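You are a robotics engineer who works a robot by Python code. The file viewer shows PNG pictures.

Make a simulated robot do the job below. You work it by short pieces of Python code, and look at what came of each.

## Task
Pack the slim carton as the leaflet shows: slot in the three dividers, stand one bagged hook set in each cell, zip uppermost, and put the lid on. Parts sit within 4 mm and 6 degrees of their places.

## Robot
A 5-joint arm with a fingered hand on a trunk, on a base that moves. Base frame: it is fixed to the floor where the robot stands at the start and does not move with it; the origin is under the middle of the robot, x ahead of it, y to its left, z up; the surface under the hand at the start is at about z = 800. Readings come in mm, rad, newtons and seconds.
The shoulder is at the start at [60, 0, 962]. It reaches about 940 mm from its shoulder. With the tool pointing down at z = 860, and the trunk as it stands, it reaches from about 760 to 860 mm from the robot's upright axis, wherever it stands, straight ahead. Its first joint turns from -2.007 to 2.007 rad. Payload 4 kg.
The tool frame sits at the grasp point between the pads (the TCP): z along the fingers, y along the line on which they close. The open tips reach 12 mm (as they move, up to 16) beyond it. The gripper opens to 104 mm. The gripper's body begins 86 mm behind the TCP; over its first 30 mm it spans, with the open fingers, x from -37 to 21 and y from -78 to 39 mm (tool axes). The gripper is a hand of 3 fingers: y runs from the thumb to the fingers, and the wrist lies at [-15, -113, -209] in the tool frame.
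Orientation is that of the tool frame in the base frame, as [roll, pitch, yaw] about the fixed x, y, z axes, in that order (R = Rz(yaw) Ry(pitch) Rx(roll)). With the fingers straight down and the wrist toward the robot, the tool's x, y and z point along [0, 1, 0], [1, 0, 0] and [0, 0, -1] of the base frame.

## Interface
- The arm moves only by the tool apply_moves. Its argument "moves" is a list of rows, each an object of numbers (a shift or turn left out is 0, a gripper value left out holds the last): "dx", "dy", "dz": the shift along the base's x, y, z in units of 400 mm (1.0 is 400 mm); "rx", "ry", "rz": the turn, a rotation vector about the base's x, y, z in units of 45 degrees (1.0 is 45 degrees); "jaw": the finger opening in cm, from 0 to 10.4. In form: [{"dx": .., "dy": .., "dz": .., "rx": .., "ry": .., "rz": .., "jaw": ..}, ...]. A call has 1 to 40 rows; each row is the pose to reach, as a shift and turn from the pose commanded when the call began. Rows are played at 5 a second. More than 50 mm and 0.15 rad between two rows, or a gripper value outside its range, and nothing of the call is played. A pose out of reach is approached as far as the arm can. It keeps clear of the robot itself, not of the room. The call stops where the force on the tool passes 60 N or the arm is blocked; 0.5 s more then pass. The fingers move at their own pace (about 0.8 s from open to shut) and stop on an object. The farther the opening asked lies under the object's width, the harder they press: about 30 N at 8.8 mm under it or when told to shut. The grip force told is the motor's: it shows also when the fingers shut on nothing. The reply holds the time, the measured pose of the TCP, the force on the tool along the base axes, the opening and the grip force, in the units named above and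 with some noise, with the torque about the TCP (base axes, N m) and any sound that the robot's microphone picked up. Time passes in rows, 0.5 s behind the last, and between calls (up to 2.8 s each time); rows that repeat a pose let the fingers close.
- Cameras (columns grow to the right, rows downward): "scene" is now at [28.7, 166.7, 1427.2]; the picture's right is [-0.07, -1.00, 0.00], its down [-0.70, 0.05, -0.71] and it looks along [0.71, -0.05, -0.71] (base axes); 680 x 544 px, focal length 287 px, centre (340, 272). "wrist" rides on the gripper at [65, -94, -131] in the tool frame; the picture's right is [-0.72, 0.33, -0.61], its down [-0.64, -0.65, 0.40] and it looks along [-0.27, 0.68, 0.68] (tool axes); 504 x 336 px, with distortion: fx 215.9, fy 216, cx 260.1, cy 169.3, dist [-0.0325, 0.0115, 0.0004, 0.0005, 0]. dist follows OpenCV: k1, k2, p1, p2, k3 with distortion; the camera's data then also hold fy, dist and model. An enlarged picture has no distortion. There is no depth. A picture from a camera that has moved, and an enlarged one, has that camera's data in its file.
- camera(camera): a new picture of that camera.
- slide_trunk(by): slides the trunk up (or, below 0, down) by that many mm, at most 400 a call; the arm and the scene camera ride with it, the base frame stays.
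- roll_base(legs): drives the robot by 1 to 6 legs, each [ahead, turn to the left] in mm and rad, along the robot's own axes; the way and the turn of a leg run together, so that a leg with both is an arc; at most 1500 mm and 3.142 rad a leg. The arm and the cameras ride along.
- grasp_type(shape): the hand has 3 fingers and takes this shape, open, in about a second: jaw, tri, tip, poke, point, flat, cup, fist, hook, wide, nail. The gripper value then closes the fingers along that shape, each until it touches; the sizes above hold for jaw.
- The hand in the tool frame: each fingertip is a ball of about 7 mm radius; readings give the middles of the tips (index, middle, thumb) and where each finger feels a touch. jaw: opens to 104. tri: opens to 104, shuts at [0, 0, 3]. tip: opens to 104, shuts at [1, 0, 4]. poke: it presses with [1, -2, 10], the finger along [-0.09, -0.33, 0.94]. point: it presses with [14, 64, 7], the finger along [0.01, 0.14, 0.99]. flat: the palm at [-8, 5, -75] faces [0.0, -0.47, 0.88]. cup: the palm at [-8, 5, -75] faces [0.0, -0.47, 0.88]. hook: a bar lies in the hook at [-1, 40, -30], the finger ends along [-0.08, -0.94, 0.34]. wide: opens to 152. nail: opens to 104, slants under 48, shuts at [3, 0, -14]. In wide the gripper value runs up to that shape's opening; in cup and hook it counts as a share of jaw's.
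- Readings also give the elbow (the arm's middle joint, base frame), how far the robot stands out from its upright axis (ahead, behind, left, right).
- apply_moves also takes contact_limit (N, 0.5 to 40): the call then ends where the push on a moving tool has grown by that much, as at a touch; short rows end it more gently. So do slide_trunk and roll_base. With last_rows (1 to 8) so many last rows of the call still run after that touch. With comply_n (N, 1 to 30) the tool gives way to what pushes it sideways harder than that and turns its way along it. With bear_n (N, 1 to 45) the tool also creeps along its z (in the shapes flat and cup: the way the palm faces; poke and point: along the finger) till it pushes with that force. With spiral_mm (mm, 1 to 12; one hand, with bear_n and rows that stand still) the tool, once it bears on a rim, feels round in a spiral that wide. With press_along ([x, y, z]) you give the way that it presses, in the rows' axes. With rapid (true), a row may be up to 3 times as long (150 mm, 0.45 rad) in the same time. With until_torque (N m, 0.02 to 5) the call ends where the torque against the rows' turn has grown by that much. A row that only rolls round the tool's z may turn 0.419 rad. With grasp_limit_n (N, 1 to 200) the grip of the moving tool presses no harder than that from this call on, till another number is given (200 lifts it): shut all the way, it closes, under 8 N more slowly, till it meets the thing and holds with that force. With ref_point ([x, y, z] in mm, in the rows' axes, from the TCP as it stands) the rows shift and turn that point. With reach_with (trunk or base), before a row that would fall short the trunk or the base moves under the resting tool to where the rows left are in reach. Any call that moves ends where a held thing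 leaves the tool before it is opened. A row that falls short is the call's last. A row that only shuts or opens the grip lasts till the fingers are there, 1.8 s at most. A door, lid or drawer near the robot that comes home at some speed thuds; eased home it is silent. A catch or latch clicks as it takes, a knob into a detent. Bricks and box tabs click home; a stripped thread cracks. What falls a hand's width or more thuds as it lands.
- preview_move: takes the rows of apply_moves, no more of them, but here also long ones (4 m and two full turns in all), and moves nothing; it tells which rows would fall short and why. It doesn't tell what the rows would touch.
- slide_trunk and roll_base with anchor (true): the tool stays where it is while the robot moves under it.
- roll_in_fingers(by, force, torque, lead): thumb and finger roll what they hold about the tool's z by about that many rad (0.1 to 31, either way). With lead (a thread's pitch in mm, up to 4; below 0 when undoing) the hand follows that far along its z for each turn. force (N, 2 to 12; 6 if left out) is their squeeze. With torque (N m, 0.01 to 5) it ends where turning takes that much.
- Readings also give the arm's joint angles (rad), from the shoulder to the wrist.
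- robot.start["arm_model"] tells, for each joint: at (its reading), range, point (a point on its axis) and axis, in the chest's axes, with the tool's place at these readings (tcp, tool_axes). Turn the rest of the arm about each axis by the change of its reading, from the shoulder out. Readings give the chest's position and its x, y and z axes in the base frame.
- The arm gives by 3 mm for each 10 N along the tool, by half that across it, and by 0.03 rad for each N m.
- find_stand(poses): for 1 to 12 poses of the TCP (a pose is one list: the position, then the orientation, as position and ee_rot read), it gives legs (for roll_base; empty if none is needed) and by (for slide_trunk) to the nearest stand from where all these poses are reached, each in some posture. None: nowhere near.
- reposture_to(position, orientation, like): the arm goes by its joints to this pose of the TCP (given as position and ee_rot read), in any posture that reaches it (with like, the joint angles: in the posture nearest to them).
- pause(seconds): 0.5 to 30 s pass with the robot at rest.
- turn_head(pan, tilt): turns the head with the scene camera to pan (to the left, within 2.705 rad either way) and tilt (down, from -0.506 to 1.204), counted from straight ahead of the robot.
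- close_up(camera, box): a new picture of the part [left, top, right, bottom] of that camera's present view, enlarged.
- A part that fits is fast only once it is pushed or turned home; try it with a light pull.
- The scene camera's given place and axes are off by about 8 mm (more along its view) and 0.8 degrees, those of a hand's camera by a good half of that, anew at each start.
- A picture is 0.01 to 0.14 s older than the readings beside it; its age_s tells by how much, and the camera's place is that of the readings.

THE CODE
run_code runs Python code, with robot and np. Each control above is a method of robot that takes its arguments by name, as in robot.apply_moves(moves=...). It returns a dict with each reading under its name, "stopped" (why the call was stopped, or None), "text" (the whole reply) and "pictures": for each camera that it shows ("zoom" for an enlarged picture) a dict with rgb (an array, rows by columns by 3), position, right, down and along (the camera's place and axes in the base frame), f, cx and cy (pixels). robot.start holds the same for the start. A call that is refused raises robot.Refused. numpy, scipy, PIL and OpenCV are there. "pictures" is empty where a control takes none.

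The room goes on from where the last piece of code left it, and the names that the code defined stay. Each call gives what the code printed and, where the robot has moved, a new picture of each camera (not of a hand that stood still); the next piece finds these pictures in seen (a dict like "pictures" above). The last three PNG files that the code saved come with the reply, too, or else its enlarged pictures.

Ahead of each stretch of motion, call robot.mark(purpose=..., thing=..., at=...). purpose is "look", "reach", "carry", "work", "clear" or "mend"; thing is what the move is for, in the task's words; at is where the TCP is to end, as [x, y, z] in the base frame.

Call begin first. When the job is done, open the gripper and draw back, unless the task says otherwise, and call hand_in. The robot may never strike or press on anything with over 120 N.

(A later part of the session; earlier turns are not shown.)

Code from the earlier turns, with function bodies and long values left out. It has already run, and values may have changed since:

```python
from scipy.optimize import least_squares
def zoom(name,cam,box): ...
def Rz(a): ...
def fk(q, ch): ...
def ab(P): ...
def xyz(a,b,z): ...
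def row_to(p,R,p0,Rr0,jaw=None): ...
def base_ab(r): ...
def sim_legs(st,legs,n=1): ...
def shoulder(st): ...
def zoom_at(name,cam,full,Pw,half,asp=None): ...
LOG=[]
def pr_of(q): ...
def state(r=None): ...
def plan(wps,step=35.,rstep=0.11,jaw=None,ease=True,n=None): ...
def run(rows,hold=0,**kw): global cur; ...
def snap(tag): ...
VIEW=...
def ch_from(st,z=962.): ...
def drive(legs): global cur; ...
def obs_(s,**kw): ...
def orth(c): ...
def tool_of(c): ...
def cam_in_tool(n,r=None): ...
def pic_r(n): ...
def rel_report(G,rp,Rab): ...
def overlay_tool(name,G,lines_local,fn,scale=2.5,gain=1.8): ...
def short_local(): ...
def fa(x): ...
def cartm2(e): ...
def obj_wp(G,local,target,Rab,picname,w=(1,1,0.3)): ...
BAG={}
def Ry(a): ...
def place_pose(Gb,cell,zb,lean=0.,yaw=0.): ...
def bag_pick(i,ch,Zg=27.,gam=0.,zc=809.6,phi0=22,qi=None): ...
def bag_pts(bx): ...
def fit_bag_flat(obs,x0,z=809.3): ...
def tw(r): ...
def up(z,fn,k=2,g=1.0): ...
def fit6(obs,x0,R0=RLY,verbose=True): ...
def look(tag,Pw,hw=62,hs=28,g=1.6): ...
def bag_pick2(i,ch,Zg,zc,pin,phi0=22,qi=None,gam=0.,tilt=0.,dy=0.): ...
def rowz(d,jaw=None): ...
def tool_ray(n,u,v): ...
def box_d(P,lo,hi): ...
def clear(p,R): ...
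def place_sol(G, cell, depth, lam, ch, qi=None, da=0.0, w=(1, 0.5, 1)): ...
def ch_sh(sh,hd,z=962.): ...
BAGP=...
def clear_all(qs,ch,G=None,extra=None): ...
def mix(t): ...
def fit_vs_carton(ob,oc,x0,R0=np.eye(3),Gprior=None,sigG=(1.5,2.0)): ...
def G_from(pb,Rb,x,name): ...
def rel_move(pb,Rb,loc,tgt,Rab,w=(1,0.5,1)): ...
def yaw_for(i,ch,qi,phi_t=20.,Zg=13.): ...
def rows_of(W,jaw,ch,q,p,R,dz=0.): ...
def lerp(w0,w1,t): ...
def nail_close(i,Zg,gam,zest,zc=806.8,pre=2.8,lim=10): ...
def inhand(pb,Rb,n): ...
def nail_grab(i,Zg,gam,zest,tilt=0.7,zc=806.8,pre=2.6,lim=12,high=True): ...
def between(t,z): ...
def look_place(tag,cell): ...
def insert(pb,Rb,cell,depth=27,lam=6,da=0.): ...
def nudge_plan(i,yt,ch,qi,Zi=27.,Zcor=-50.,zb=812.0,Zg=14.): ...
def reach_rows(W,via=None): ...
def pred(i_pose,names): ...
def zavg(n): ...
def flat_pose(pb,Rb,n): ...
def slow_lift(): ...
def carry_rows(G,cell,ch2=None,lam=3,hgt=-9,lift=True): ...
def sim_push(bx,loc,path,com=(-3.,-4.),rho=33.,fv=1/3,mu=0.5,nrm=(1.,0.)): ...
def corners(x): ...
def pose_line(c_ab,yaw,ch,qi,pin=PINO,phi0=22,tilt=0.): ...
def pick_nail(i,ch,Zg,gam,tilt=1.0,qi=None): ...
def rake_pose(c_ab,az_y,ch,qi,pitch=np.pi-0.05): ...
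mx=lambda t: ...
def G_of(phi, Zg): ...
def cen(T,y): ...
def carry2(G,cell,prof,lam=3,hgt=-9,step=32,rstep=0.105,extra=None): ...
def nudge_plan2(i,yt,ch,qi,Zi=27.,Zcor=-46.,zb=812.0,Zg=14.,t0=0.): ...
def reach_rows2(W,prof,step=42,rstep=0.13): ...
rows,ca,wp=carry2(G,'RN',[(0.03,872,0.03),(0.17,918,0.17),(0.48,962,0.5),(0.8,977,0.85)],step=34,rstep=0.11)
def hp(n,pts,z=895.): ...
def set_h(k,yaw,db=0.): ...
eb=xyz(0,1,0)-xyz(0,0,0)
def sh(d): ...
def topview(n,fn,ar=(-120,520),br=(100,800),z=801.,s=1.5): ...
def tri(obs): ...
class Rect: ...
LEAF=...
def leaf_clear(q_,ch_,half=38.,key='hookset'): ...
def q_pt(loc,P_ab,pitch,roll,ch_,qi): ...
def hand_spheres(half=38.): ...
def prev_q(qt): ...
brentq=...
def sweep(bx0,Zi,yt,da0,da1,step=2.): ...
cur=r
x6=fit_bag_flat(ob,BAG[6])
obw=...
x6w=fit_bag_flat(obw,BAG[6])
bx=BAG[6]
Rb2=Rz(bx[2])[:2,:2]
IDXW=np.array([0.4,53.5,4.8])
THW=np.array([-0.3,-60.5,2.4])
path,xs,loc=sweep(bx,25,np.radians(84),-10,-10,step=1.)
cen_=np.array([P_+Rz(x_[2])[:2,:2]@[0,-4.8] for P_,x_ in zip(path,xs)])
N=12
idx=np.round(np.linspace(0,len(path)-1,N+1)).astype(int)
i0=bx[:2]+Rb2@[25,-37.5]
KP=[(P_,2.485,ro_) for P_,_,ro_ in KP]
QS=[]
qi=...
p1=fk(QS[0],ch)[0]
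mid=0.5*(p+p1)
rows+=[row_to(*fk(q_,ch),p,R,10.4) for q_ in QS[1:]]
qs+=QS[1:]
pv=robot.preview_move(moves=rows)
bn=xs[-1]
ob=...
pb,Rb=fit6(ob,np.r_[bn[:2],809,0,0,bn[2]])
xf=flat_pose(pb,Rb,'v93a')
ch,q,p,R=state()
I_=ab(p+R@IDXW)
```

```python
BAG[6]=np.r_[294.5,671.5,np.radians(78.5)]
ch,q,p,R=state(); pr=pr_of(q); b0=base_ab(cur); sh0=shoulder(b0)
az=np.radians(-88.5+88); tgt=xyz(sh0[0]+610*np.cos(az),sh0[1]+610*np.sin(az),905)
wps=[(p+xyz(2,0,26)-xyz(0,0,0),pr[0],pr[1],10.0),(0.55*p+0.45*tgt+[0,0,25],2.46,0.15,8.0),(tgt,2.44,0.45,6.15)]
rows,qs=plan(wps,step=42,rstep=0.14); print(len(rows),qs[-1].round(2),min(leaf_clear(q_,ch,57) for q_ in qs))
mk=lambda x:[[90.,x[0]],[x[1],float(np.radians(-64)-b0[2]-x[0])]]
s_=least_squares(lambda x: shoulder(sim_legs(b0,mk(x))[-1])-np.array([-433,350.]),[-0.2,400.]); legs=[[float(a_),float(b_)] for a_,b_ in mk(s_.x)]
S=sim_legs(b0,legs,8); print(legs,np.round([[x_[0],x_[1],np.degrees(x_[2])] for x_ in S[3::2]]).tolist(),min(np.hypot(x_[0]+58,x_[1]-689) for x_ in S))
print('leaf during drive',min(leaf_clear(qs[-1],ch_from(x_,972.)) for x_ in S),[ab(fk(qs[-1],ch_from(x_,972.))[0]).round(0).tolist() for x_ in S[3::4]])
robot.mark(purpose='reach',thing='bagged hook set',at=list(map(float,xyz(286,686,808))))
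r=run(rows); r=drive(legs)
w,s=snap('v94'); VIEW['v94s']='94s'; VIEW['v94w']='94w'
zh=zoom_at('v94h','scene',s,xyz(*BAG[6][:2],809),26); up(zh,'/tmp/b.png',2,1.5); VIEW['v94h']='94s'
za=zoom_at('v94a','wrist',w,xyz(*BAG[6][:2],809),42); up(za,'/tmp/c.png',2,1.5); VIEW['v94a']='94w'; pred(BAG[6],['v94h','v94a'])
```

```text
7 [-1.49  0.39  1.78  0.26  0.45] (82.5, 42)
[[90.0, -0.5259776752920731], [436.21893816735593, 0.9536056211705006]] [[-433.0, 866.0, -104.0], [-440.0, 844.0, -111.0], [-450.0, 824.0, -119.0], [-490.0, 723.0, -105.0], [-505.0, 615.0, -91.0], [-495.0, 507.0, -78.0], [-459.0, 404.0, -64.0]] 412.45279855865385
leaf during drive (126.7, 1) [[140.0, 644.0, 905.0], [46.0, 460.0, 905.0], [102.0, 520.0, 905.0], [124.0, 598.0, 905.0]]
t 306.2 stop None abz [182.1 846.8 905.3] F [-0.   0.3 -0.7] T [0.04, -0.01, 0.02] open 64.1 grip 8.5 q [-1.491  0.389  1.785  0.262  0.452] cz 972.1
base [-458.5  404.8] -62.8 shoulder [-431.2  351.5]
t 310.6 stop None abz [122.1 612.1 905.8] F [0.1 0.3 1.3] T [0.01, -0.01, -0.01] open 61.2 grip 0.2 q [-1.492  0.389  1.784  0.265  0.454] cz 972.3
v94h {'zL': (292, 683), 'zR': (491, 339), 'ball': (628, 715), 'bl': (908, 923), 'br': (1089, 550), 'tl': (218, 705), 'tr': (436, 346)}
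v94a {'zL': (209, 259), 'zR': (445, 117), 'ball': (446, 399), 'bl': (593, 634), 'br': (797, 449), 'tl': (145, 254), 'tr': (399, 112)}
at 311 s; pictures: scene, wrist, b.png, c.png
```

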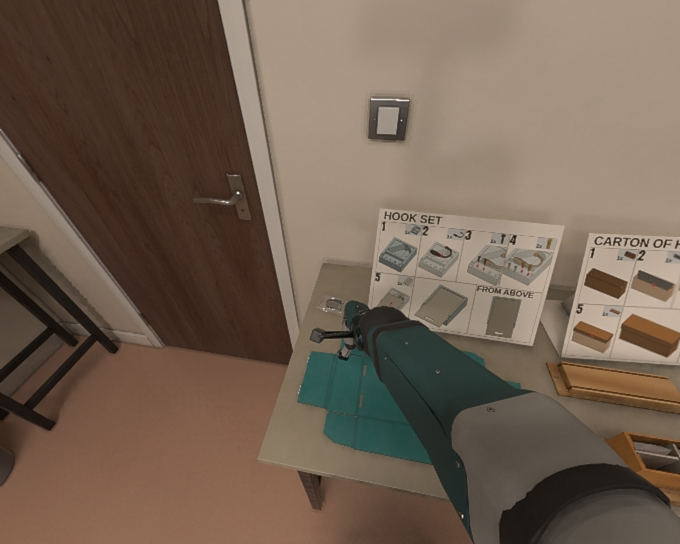

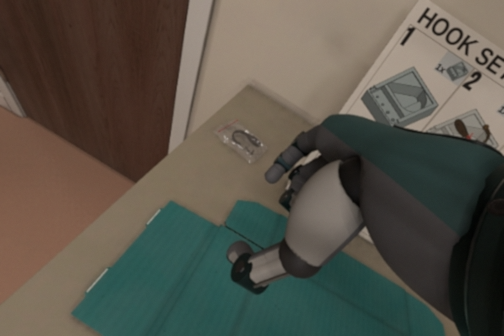

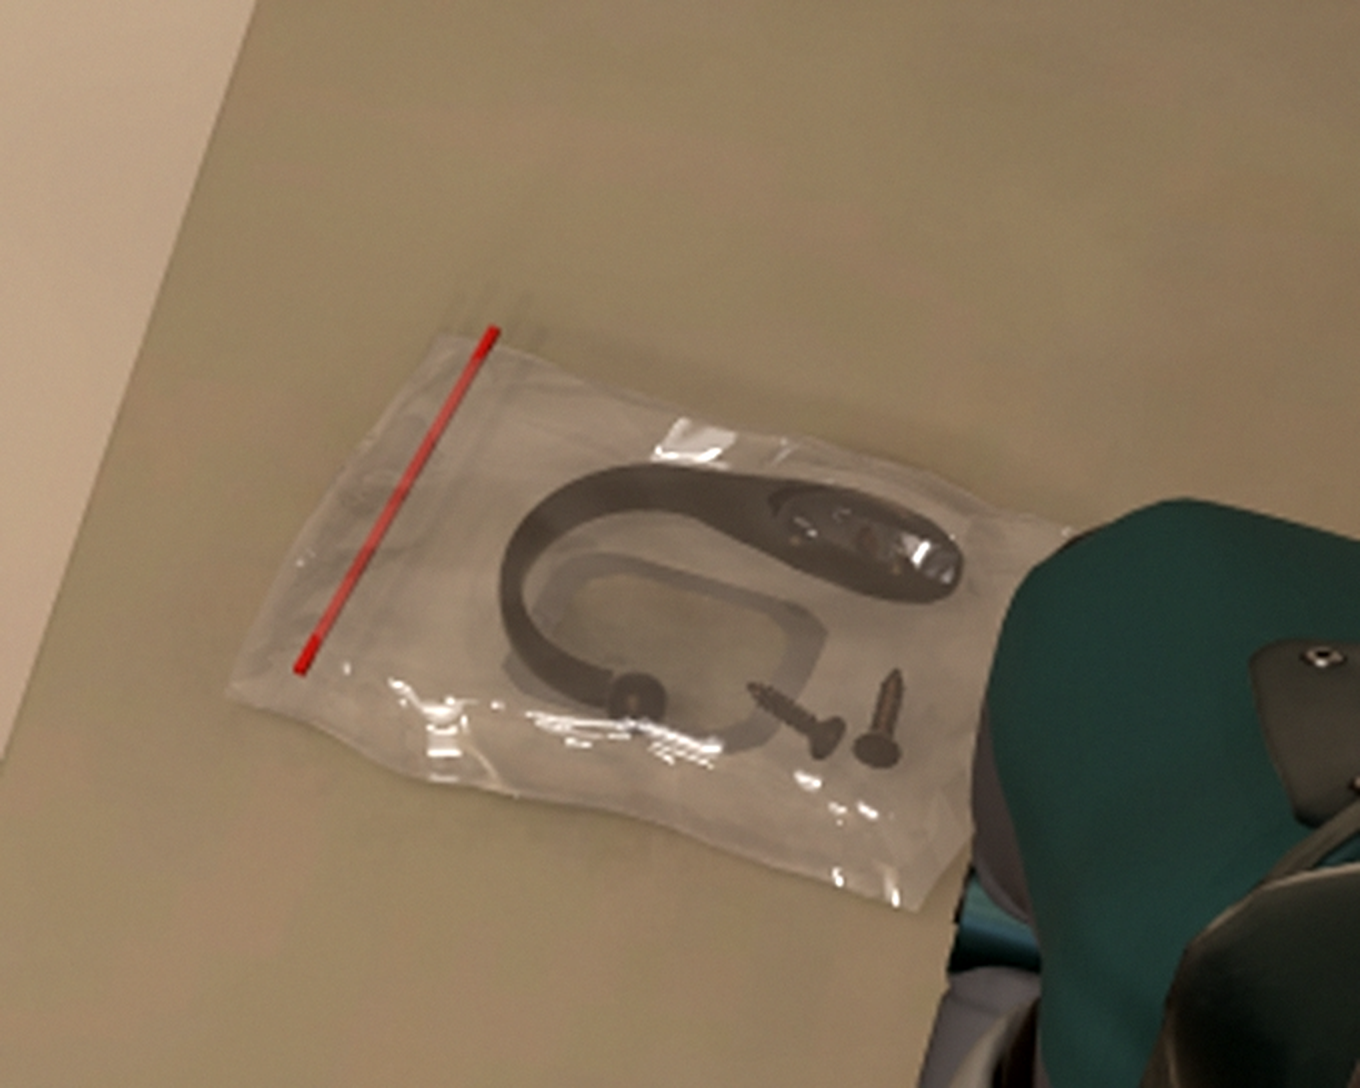

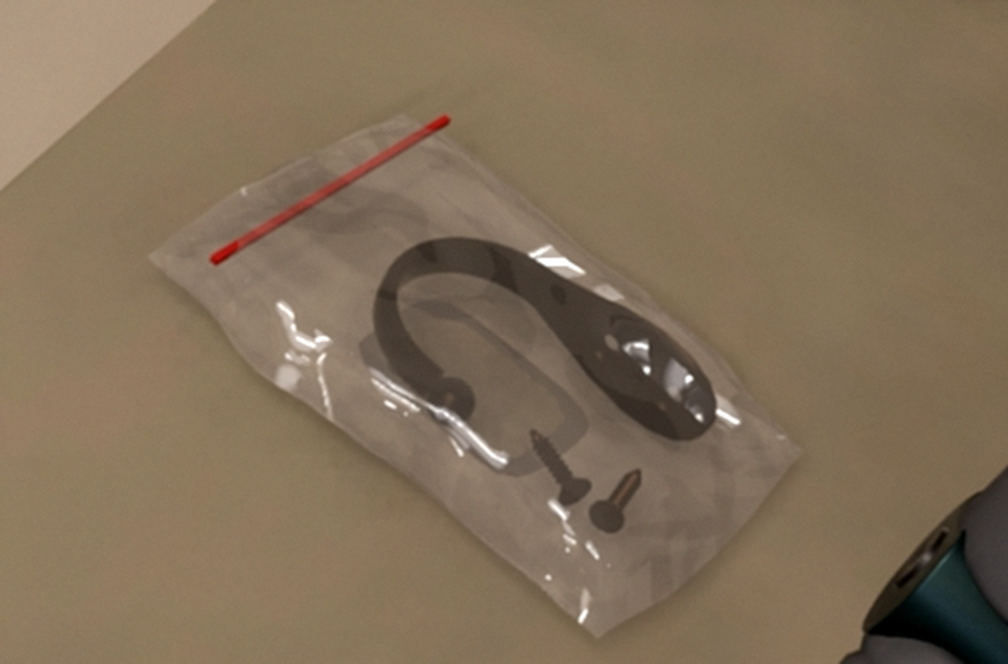

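```python
ch,q,p,R=state(); BAG[6]=np.r_[294.9,670.9,np.radians(78.5)]; bx=BAG[6]
qi=np.array([-1.5,1.05,0.9,0.45,0.5])
f=lambda y: pose_line(np.r_[np.array([288,672])+Rz(y)[:2,:2]@[14,0],811],y,ch,qi)[2]-19.8
yt=brentq(f,1.2,1.7)
W,bn=nudge_plan2(6,yt,ch,qi,Zi=26,Zcor=-46)
rows,qs=reach_rows2(W,[(0.5,885,0.5,6.15),(0.93,848,1.0,6.15)])
print('leaf',min(leaf_clear(q_,ch) for q_ in qs)); pv=robot.preview_move(moves=rows); print(pv['text'][:60]); assert 'every row' in pv['text'] and min(leaf_clear(q_,ch) for q_ in qs)[0]>20
robot.mark(purpose='reach',thing='bagged hook set',at=list(map(float,W[3][0])))
r=run(rows); print(cur['fingertips'],cur.get('touch'))
look('95',xyz(bn[0]+1,bn[1]+8,808),hw=72,hs=24); pred(bn,['v95a','v95h'])
```

```text
c0 [296.3 690.3] c1 [282.2 696.9] c2 [287.2 686.3] bag -> [286.9 671.8] 88.6
15 off [0. 0. 0.] {'table': (7.0, 12, 3)} [-1.51  0.45  0.82  0.29  0.46] [-1.5   1.06  0.92  0.44  0.54]
leaf (41.7, 90)
every row is in reach
fingertips at the last pose, as now be
t 314.2 stop None abz [288.4 687.4 808.8] F [ 0.3 -0.2  0.4] T [-0.01, 0.01, 0.02] open 61.2 grip 0.1 q [-1.496  1.056  0.925  0.44   0.539] cz 972.3
[[-0.6, 38.0, -3.8], [-8.7, -3.7, -47.5], [0.0, -39.6, -5.2]] None
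v95a {'zL': (222, 396), 'zR': (408, 42), 'ball': (543, 468), 'bl': (810, 750), 'br': (873, 323), 'tl': (129, 391), 'tr': (342, 31)}
v95h {'zL': (355, 762), 'zR': (484, 363), 'ball': (720, 746), 'bl': (1064, 927), 'br': (1164, 504), 'tl': (270, 797), 'tr': (416, 379)}
at 314 s; pictures: scene, wrist, c.png, b.png
```

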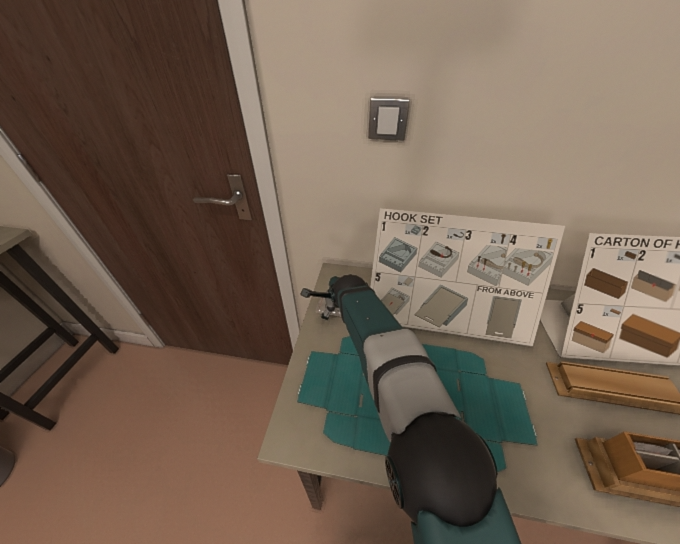

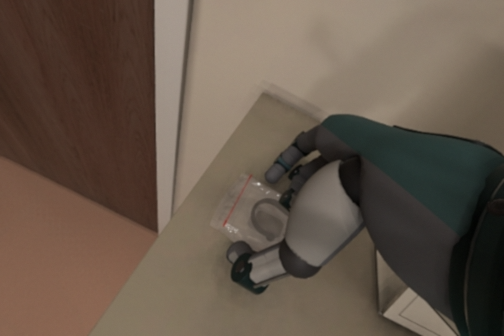

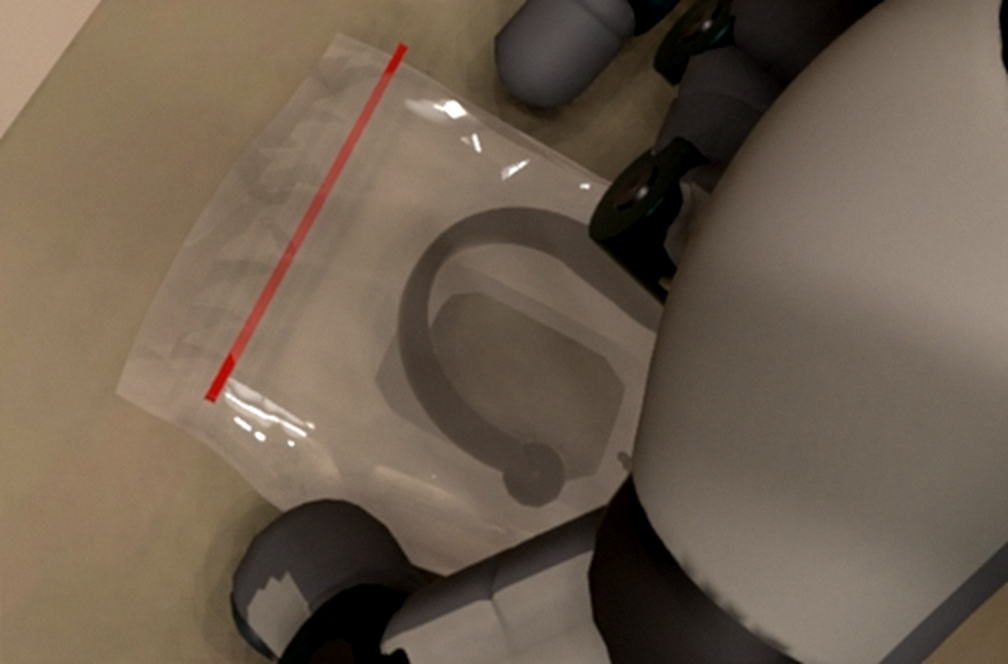

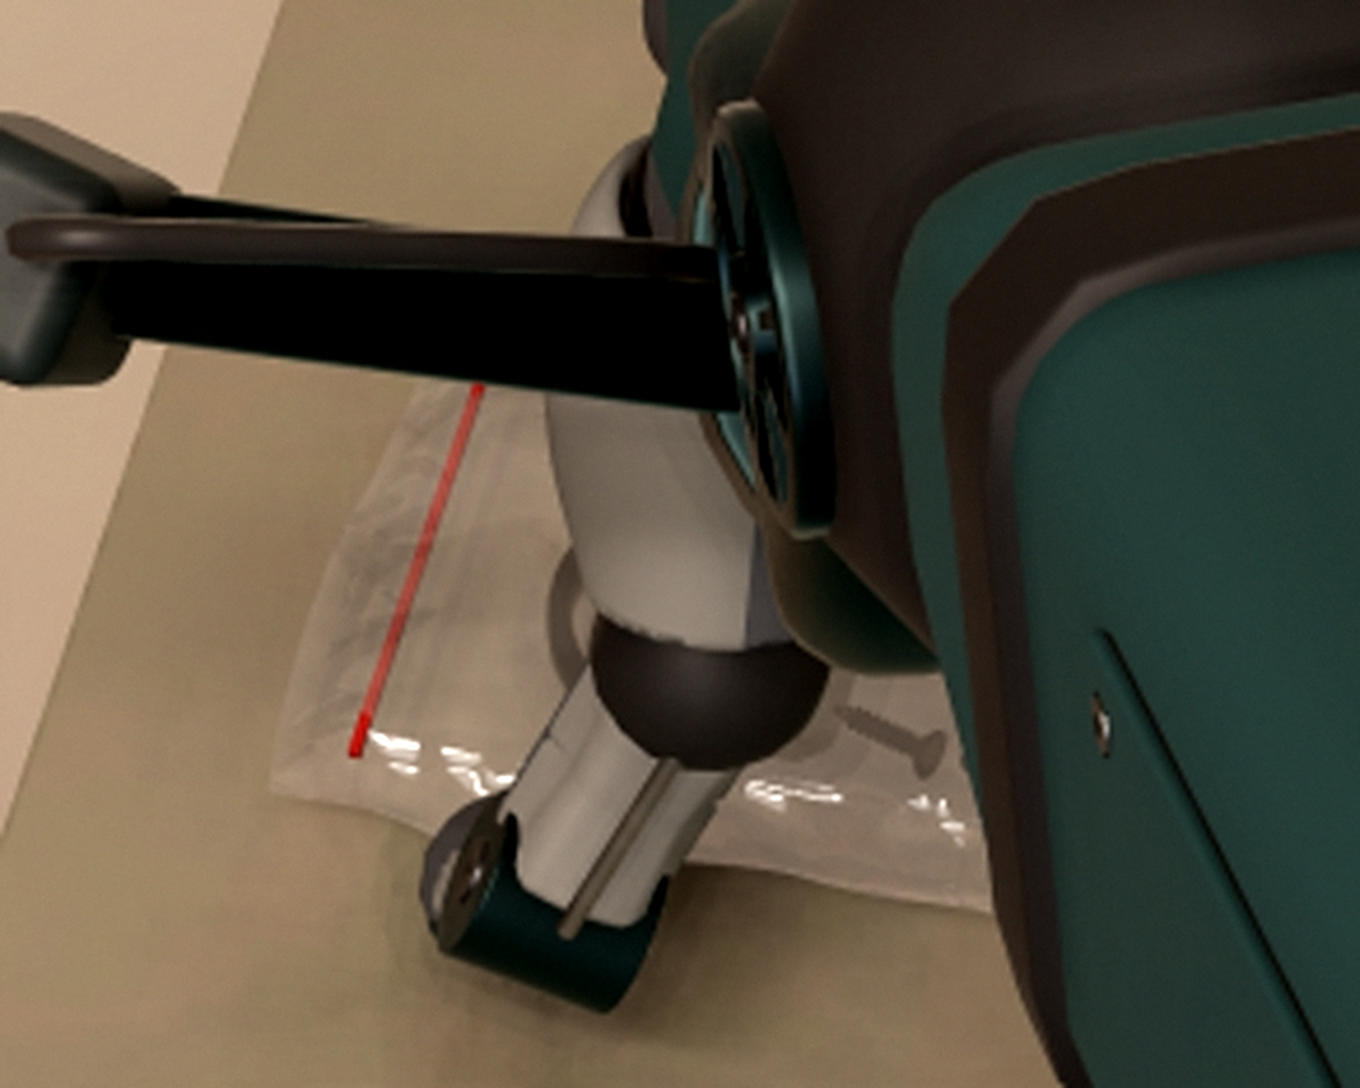

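```python
ob=obs_(2,zL=[('v95a',210,401),('v95h',355,756)],zR=[('v95a',403,45)],tl=[('v95a',117,392),('v95h',271,793)],tr=[('v95a',335,33)],ball=[('v95a',534,475)])
pb,Rb=fit6(ob,np.r_[bn[:2],809,0,0,bn[2]])
xf=flat_pose(pb,Rb,'v95a'); print(xf[:2],np.degrees(xf[2]))
G_=inhand(pb,Rb,'v95a'); za_=zavg('v95a'); print(ab(np.array(pic_r('v95a')['position'])).round(1), ab(state()[2]).round(1),za_)
assert abs(np.degrees(xf[2])-88.5)<2.5 and np.linalg.norm(xf[:2]-bn[:2])<4
BAG[6]=xf
r=robot.turn_head(pan=0.55,tilt=0.85); cur=r; LOG.append(r)
G=nail_grab(6,13.5,0,za_,zc=806.8,high=False,lim=10)
r=slow_lift()
w,s=snap('v96'); za=zoom('v96b','wrist',[180,130,324,266]); up(za,'/tmp/c.png',2,1.5); VIEW['v96b']='96w'; VIEW['v96s']='96s'
zh=zoom_at('v96h','scene',s,xyz(0,0,890),72); up(zh,'/tmp/b.png',2,1.7); VIEW['v96h']='96s'
```

```text
pos [285.4 672.5 809.5] rot deg [ 0.6 -0.2 88.2] off [ 0.9 -1.1  0.5] res [ 0.1 -0.7  0.2  0.7 -0.3 -0.  -0.1  0.7 -0.3 -0.6  0.3  0.   0.  -0.   0.6 -0.7  0.3]
[284.675 672.649] 88.17391858448885
G [-13.7  -2.   -7.7] rel lean 19.3 skew 0.5 tilt -0.2
tip [ -0.8 -39.9  14. ] touch None
tip [-2.  37.7 13.5] touch None
[287.8 688.  806.9] [286.7 688.2 808.3] 807.9887993653347
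phi 20.0 Pc [285.7 687.8 807.1]
t 317.0 stop None abz [288.4 690.5 803.1] F [-1.1 -0.8  6.4] T [0.0, 0.07, 0.03] open 58.4 grip 5.1 q [-1.497  1.073  0.906  0.449  0.552] cz 972.4
    touch: [[-2.0, 28.3, -1.7], -, [-2.1, -32.8, -0.3]]
[(array([321.4, 687. , 808.9]), array([-4.8,  0. , -5.1])), (array([253.8, 689.2, 810.3]), array([ 1.7,  0.3, -7.3]))] [[-0.1, 33.1, -6.5], [-8.2, -4.0, -52.7], [0.1, -34.6, -7.3]] [[-2.0, 28.3, -1.7], None, [-2.1, -32.8, -0.3]]
t 320.2 stop None abz [288.  689.2 805.7] F [-0.5 -0.8  0.3] T [-0.01, 0.0, 0.01] open 56.8 grip 5.0 q [-1.497  1.065  0.913  0.452  0.552] cz 972.3
    touch: [[-1.4, 25.9, -4.3], -, [-0.2, -26.8, -4.0]]
[(array([318.3, 685.7, 811.9]), array([-4.4, -0.2, -2.8])), (array([255.2, 687.7, 813.3]), array([ 6. ,  0.8, -3.6]))] [[-0.1, 30.3, -6.9], [-8.2, -4.0, -52.7], [0.1, -32.8, -7.7]] [[-1.4, 25.9, -4.3], None, [-0.2, -26.8, -4.0]]
at 320 s; pictures: scene, wrist, c.png, b.png
```

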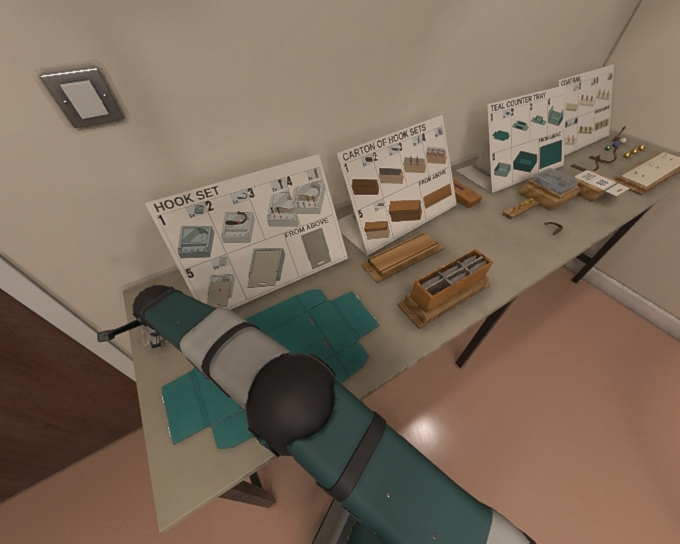

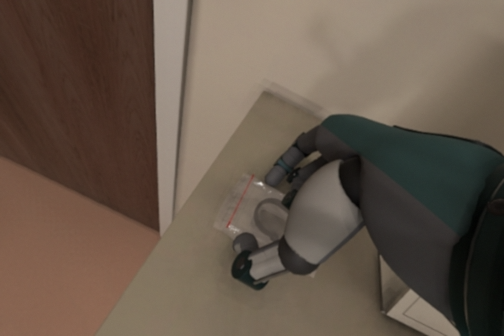

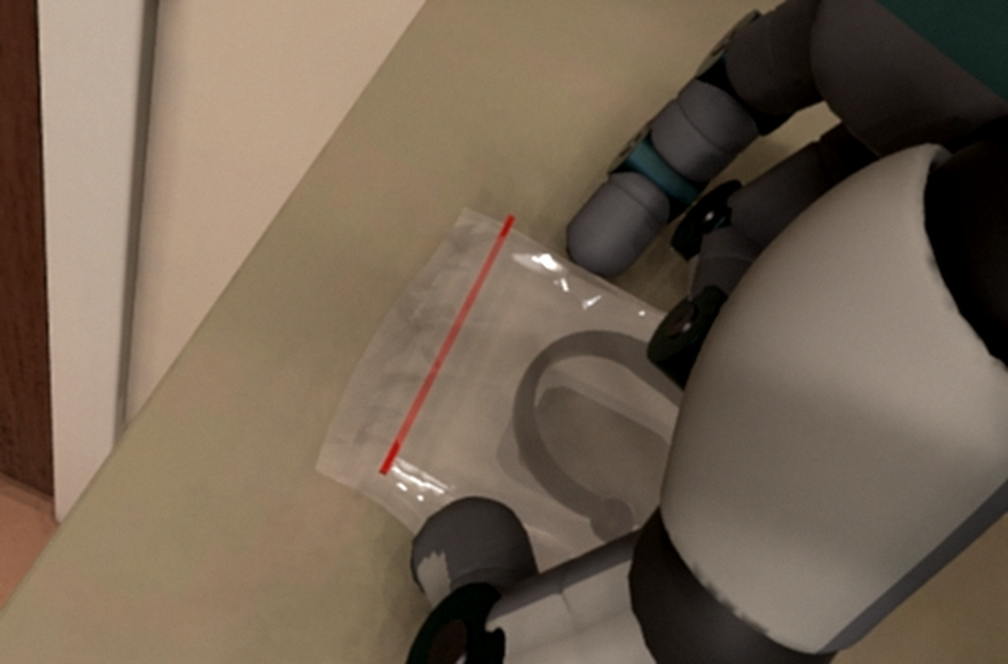

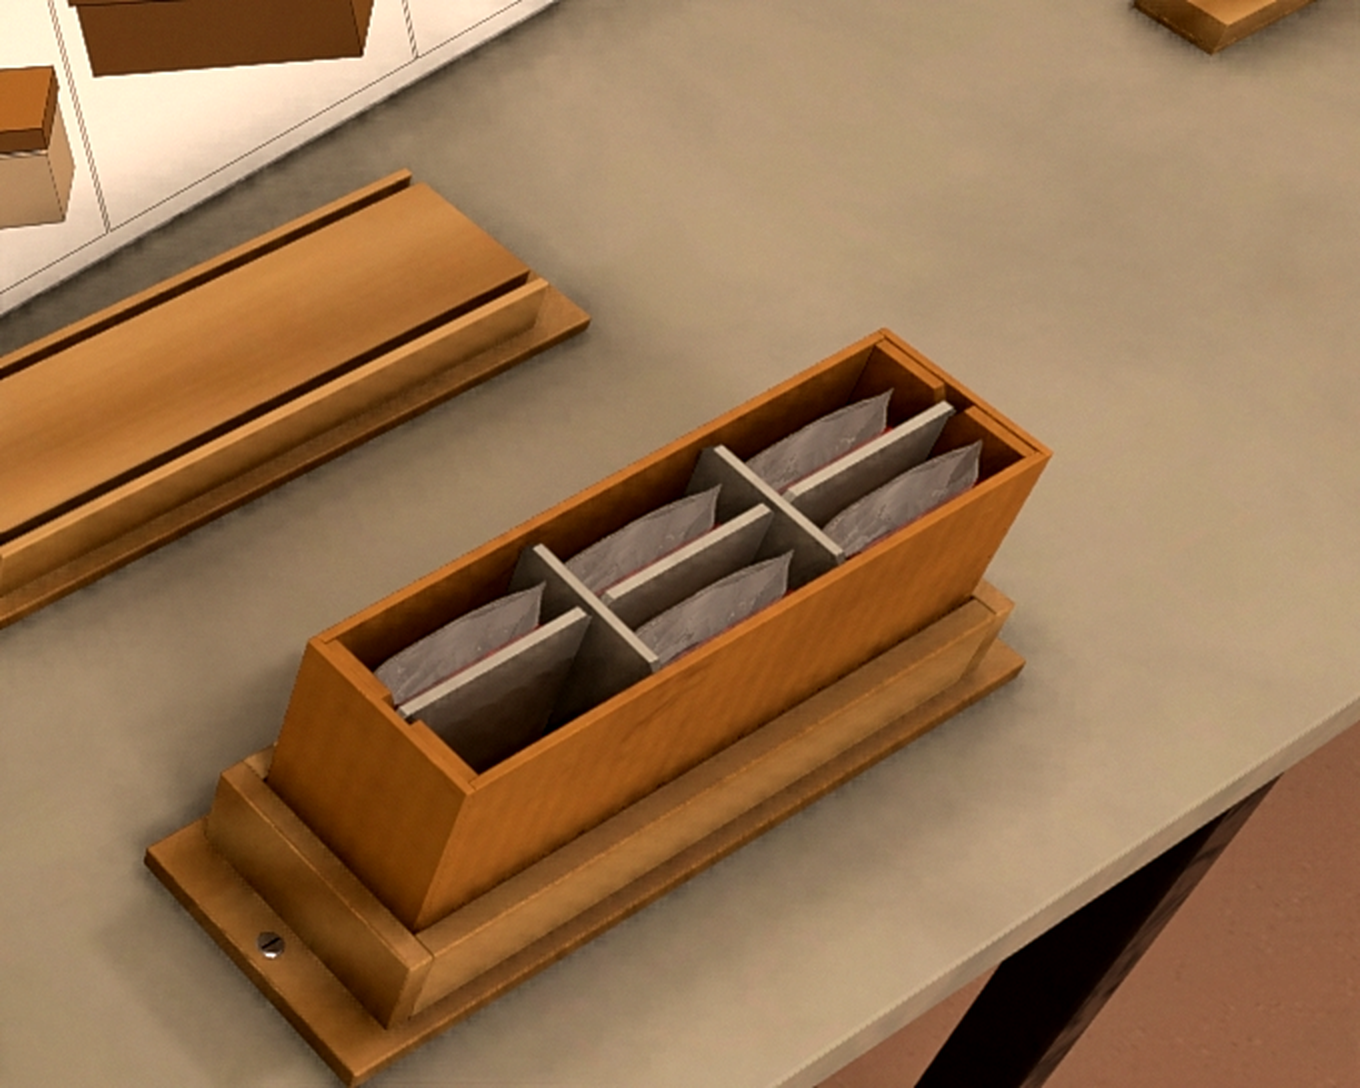

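```python
r=run([{'dz':0.33*k/400} for k in range(1,9)]); print(tw(cur),cur['fingertips'],cur.get('touch'))
w,s=snap('v97'); za=zoom('v97b','wrist',[180,130,324,266]); up(za,'/tmp/c.png',2,1.5); VIEW['v97b']='97w'
```

```text
t 322.3 stop None abz [288.1 688.2 809.2] F [0.  1.1 0.4] T [0.0, 0.02, -0.04] open 54.3 grip 9.6 q [-1.497  1.059  0.915  0.454  0.552] cz 972.3
    touch: [[-0.5, 27.3, -4.5], -, [-1.2, -29.0, -1.9]]
[(array([318.5, 683.9, 817.5]), array([-3.2,  1.3, -4.5])), (array([256.3, 685.4, 818.1]), array([ 2.8,  1.9, -7.3]))] [[-0.1, 30.5, -9.2], [-8.0, -3.1, -59.0], [-0.6, -31.8, -9.4]] [[-0.5, 27.3, -4.5], None, [-1.2, -29.0, -1.9]]
at 322 s; pictures: scene, wrist, c.png
```

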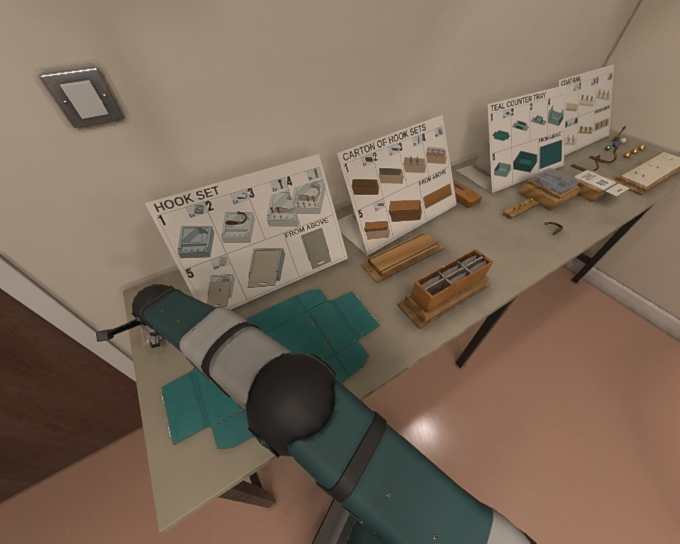

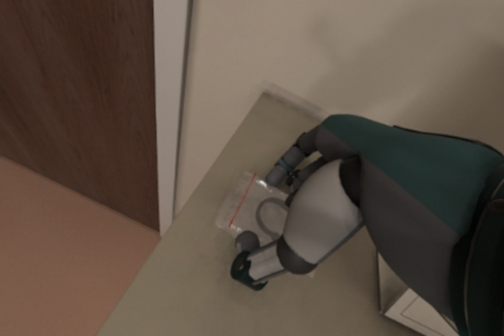

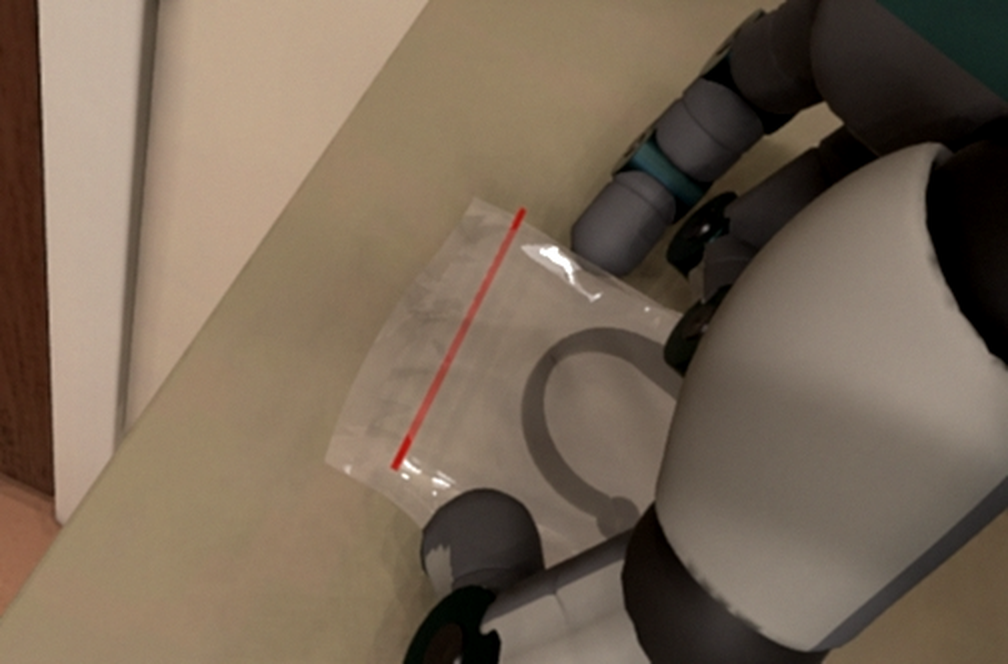

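```python
ob=obs_(2,zL=[('v97b',395,468)],zR=[('v97b',522,210)],tl=[('v97b',326,460)],tr=[('v97b',473,198)],ball=[('v97b',617,517)])
pb,Rb=fit6(ob,np.r_[285,672,812,0,0,np.radians(88)])
G=inhand(pb,Rb,'v97b')
robot.mark(purpose='carry',thing='bagged hook set',at=list(map(float,xyz(-7,68,925))))
r=run([sh((-0.25*max(0,d-4),-0.1*max(0,d-4),d)) for d in (0.5,1.3,2.6,5,9,15,22,30)]); print(cur['fingertips'],cur.get('touch'))
w,s=snap('v98'); za=zoom('v98b','wrist',[180,130,324,266]); up(za,'/tmp/c.png',2,1.5); VIEW['v98b']='98w'
ch,q,p,R=state(); wp,e,qh=place_sol(G,'LN',-10,3,ch,qi=np.array([-0.5,0.5,2.5,-1.6,1.7])); print(qh.round(2),e.round(1),ab(wp[0]).round(1))
p0r=np.array(pr_of(q)); p1r=np.array(pr_of(qh)); mx=lambda t: tuple(p0r*(1-t)+p1r*t)
wps=[(xyz(190,640,868),*mx(0.05)),(xyz(110,490,900),*mx(0.25)),(xyz(62,300,950),*mx(0.58)),(xyz(22,140,978),*mx(0.9)),(wp[0],*p1r)]
rows,qs=plan(wps,step=33,rstep=0.1); rows=[{k:(v*0.35 if k!='jaw' else v) for k,v in rows[0].items()}]+rows
ca=clear_all(qs,ch,G); print(len(rows),{k:v for k,v in ca.items() if v[0]<45},np.max(qs,0).round(2),'leaf',min(leaf_clear(q_,ch,31) for q_ in qs),min(LEAF['hookset'].d(np.array([ab(fk(q_,ch)[0]+fk(q_,ch)[1]@(G[0]+G[1]@v)) for v in BAGP])).min() for q_ in qs))
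print(robot.preview_move(moves=rows)['text'][:100])
```

```text
pos [286.9 670.4 811.7] rot deg [ 2.  -3.3 88.7] off [0. 0. 0.] res [-0.3 -0.5 -0.  -0.4  0.5  0.4 -0.1  0.2 -0.1  0.3  0.   0.   0. ]
G [-16.4   0.2  -9.2] rel lean 16.7 skew -0.6 tilt 1.4
tip [ -3.9 -30.6  15.3] touch [  0.6 -27.3  16.3]
tip [-5.5 31.7 15.5] touch [ 2. 29. 17.]
t 324.3 stop None abz [281.6 686.7 839.2] F [-0.4  0.1 -0.6] T [0.01, 0.02, -0.03] open 54.0 grip 10.2 q [-1.497  0.993  0.953  0.482  0.552] cz 972.3
    touch: [[0.9, 27.0, -5.0], -, [0.3, -27.5, -2.4]]
[[0.6, 31.1, -9.4], [-7.4, -1.9, -59.0], [-0.6, -31.8, -9.4]] [[0.9, 27.0, -5.0], None, [0.3, -27.5, -2.4]]
[-0.44  0.52  2.5  -1.64  1.73] [ 0.1 -0.2 -1. ] [ -9.1  67.8 964.6]
Traceback (most recent call last):
  File "code219", line 10, in <module>
    rows,qs=plan(wps,step=33,rstep=0.1); rows=[{k:(v*0.35 if k!='jaw' else v) for k,v in rows[0].items()}]+rows
            ~~~~^^^^^^^^^^^^^^^^^^^^^^^
  File "code17", line 41, in plan
    if e>0.5 or not q_ok(qi): raise Exception(f'unreachable {ab(k[:3])} {qi} {e}')
                              ^^^^^^^^^^^^^^^^^^^^^^^^^^^^^^^^^^^^^^^^^^^^^^^^^^^^
Exception: unreachable [ 55.306 272.907 956.039] [-0.859  0.123  2.593 -0.948  1.298] 2.1268859807002749e-13
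at 324 s; pictures: scene, wrist, c.png
```

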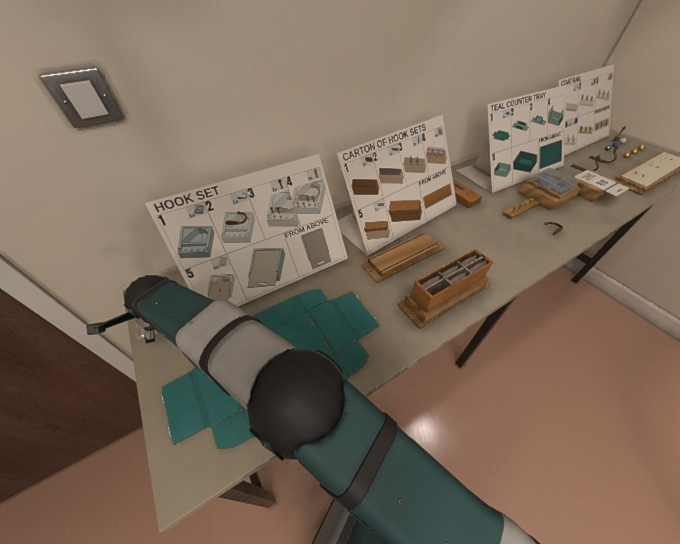

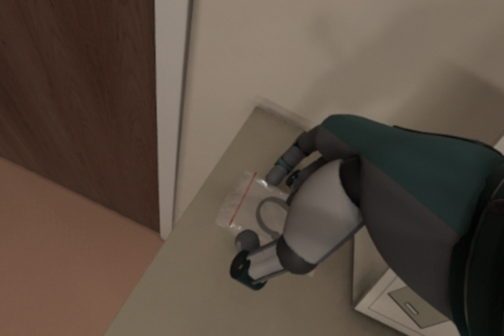

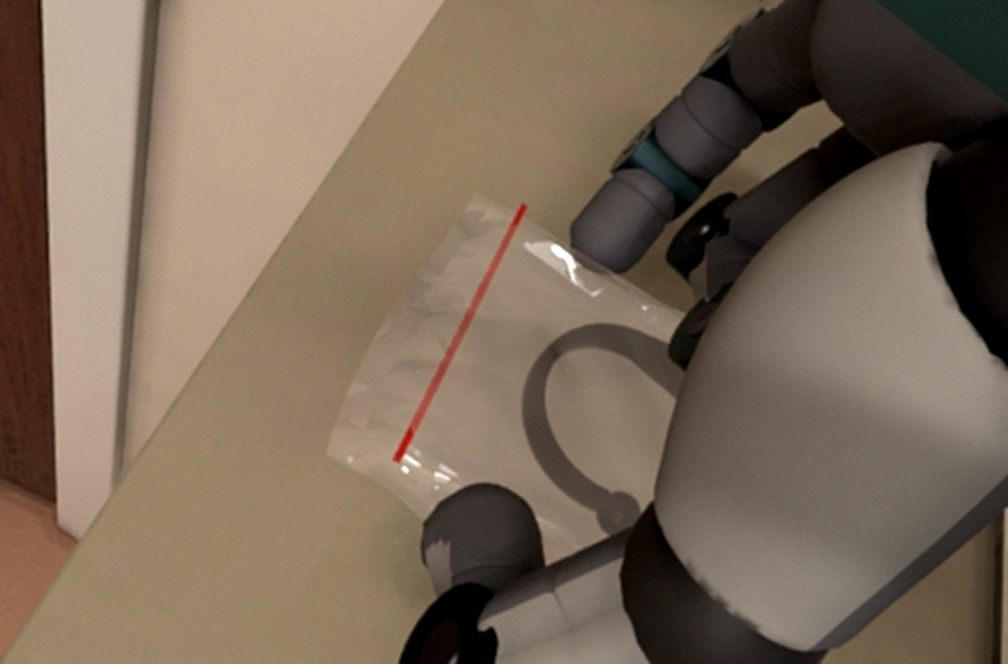

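```python
ob=obs_(2,zL=[('v98b',398,461)],zR=[('v98b',524,205)],tl=[('v98b',327,453)],tr=[('v98b',474,193)],ball=[('v98b',617,513)])
pb,Rb=fit6(ob,np.r_[280,670,842,0,0,np.radians(88)]); G=inhand(pb,Rb,'v98b')
ch,q,p,R=state(); wp,e,qh=place_sol(G,'LN',-10,8,ch,qi=np.array([-0.5,0.5,2.5,-1.6,1.7]),da=-2.5); print(qh.round(2),e.round(1),ab(wp[0]).round(1))
p0r=np.array(pr_of(q)); p1r=np.array(pr_of(qh)); mx=lambda t: tuple(p0r*(1-t)+p1r*t)
wps=[(xyz(192,640,866),*mx(0.04)),(xyz(138,485,895),*mx(0.24)),(xyz(112,305,945),*mx(0.57)),(xyz(56,150,978),*mx(0.88)),(wp[0],*p1r)]
rows,qs=plan(wps,step=33,rstep=0.1); rows=[{k:(v*0.35 if k!='jaw' else v) for k,v in rows[0].items()}]+rows
lf=min(leaf_clear(q_,ch,31) for q_ in qs); lb=min(LEAF['hookset'].d(np.array([ab(fk(q_,ch)[0]+fk(q_,ch)[1]@(G[0]+G[1]@v)) for v in BAGP])).min() for q_ in qs)
ca=clear_all(qs,ch,G); print(len(rows),{k:v for k,v in ca.items() if v[0]<45},np.max(qs,0).round(2),'leaf',lf,lb)
pv=robot.preview_move(moves=rows); print(pv['text'][:100]); assert 'every row' in pv['text'] and lf[0]>20 and lb>20 and ca['bag-carton'][0]>7 and ca['carton'][0]>15
robot.mark(purpose='carry',thing='bagged hook set',at=list(map(float,wp[0])))
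r=run(rows); print(cur['fingertips'],cur.get('touch'))
look_place('99','LN')
```

```text
pos [281.9 667.2 842.1] rot deg [ 3.3 -4.  88.6] off [0. 0. 0.] res [-0.5 -0.4 -0.2 -0.3  0.7  0.2 -0.1  0.   0.   0.4  0.   0.   0. ]
G [-16.1   0.5  -9.5] rel lean 15.4 skew -0.6 tilt 0.8
tip [ -3.9 -30.8  15.8] touch [  0.2 -26.7  17.3]
tip [-4.5 32.1 15.3] touch [ 2.1 27.9 17.9]
[-0.44  0.43  2.52 -1.48  1.66] [ 0.  -0.  -0.8] [ -4.7  68.2 963.2]
27 {'carton': (42.3, 22, 42), 'bag-carton': (8.9, 25), 'table': (44.0, 0, 3), 'bag-table': (35.2, 0)} [-0.44  0.91  2.52  0.42  1.66] leaf (50.1, 42) 45.67577653131193
every row is in reach
fingertips at the last pose, as now bent (base frame): [[497.0, 26.0, 962.0], 
t 330.8 stop None abz [ -4.4  66.9 963.9] F [ 0.  -0.4 -0.6] T [0.03, 0.01, -0.01] open 54.0 grip 10.2 q [-0.445  0.433  2.524 -1.482  1.662] cz 972.3
    touch: [[0.4, 26.7, -5.5], -, [0.6, -28.1, -3.0]]
[[0.6, 31.1, -9.4], [-7.4, -1.9, -59.0], [1.1, -31.6, -9.6]] [[0.4, 26.7, -5.5], None, [0.6, -28.1, -3.0]]
at 331 s; pictures: scene, wrist, c.png, b.png, a.png
```

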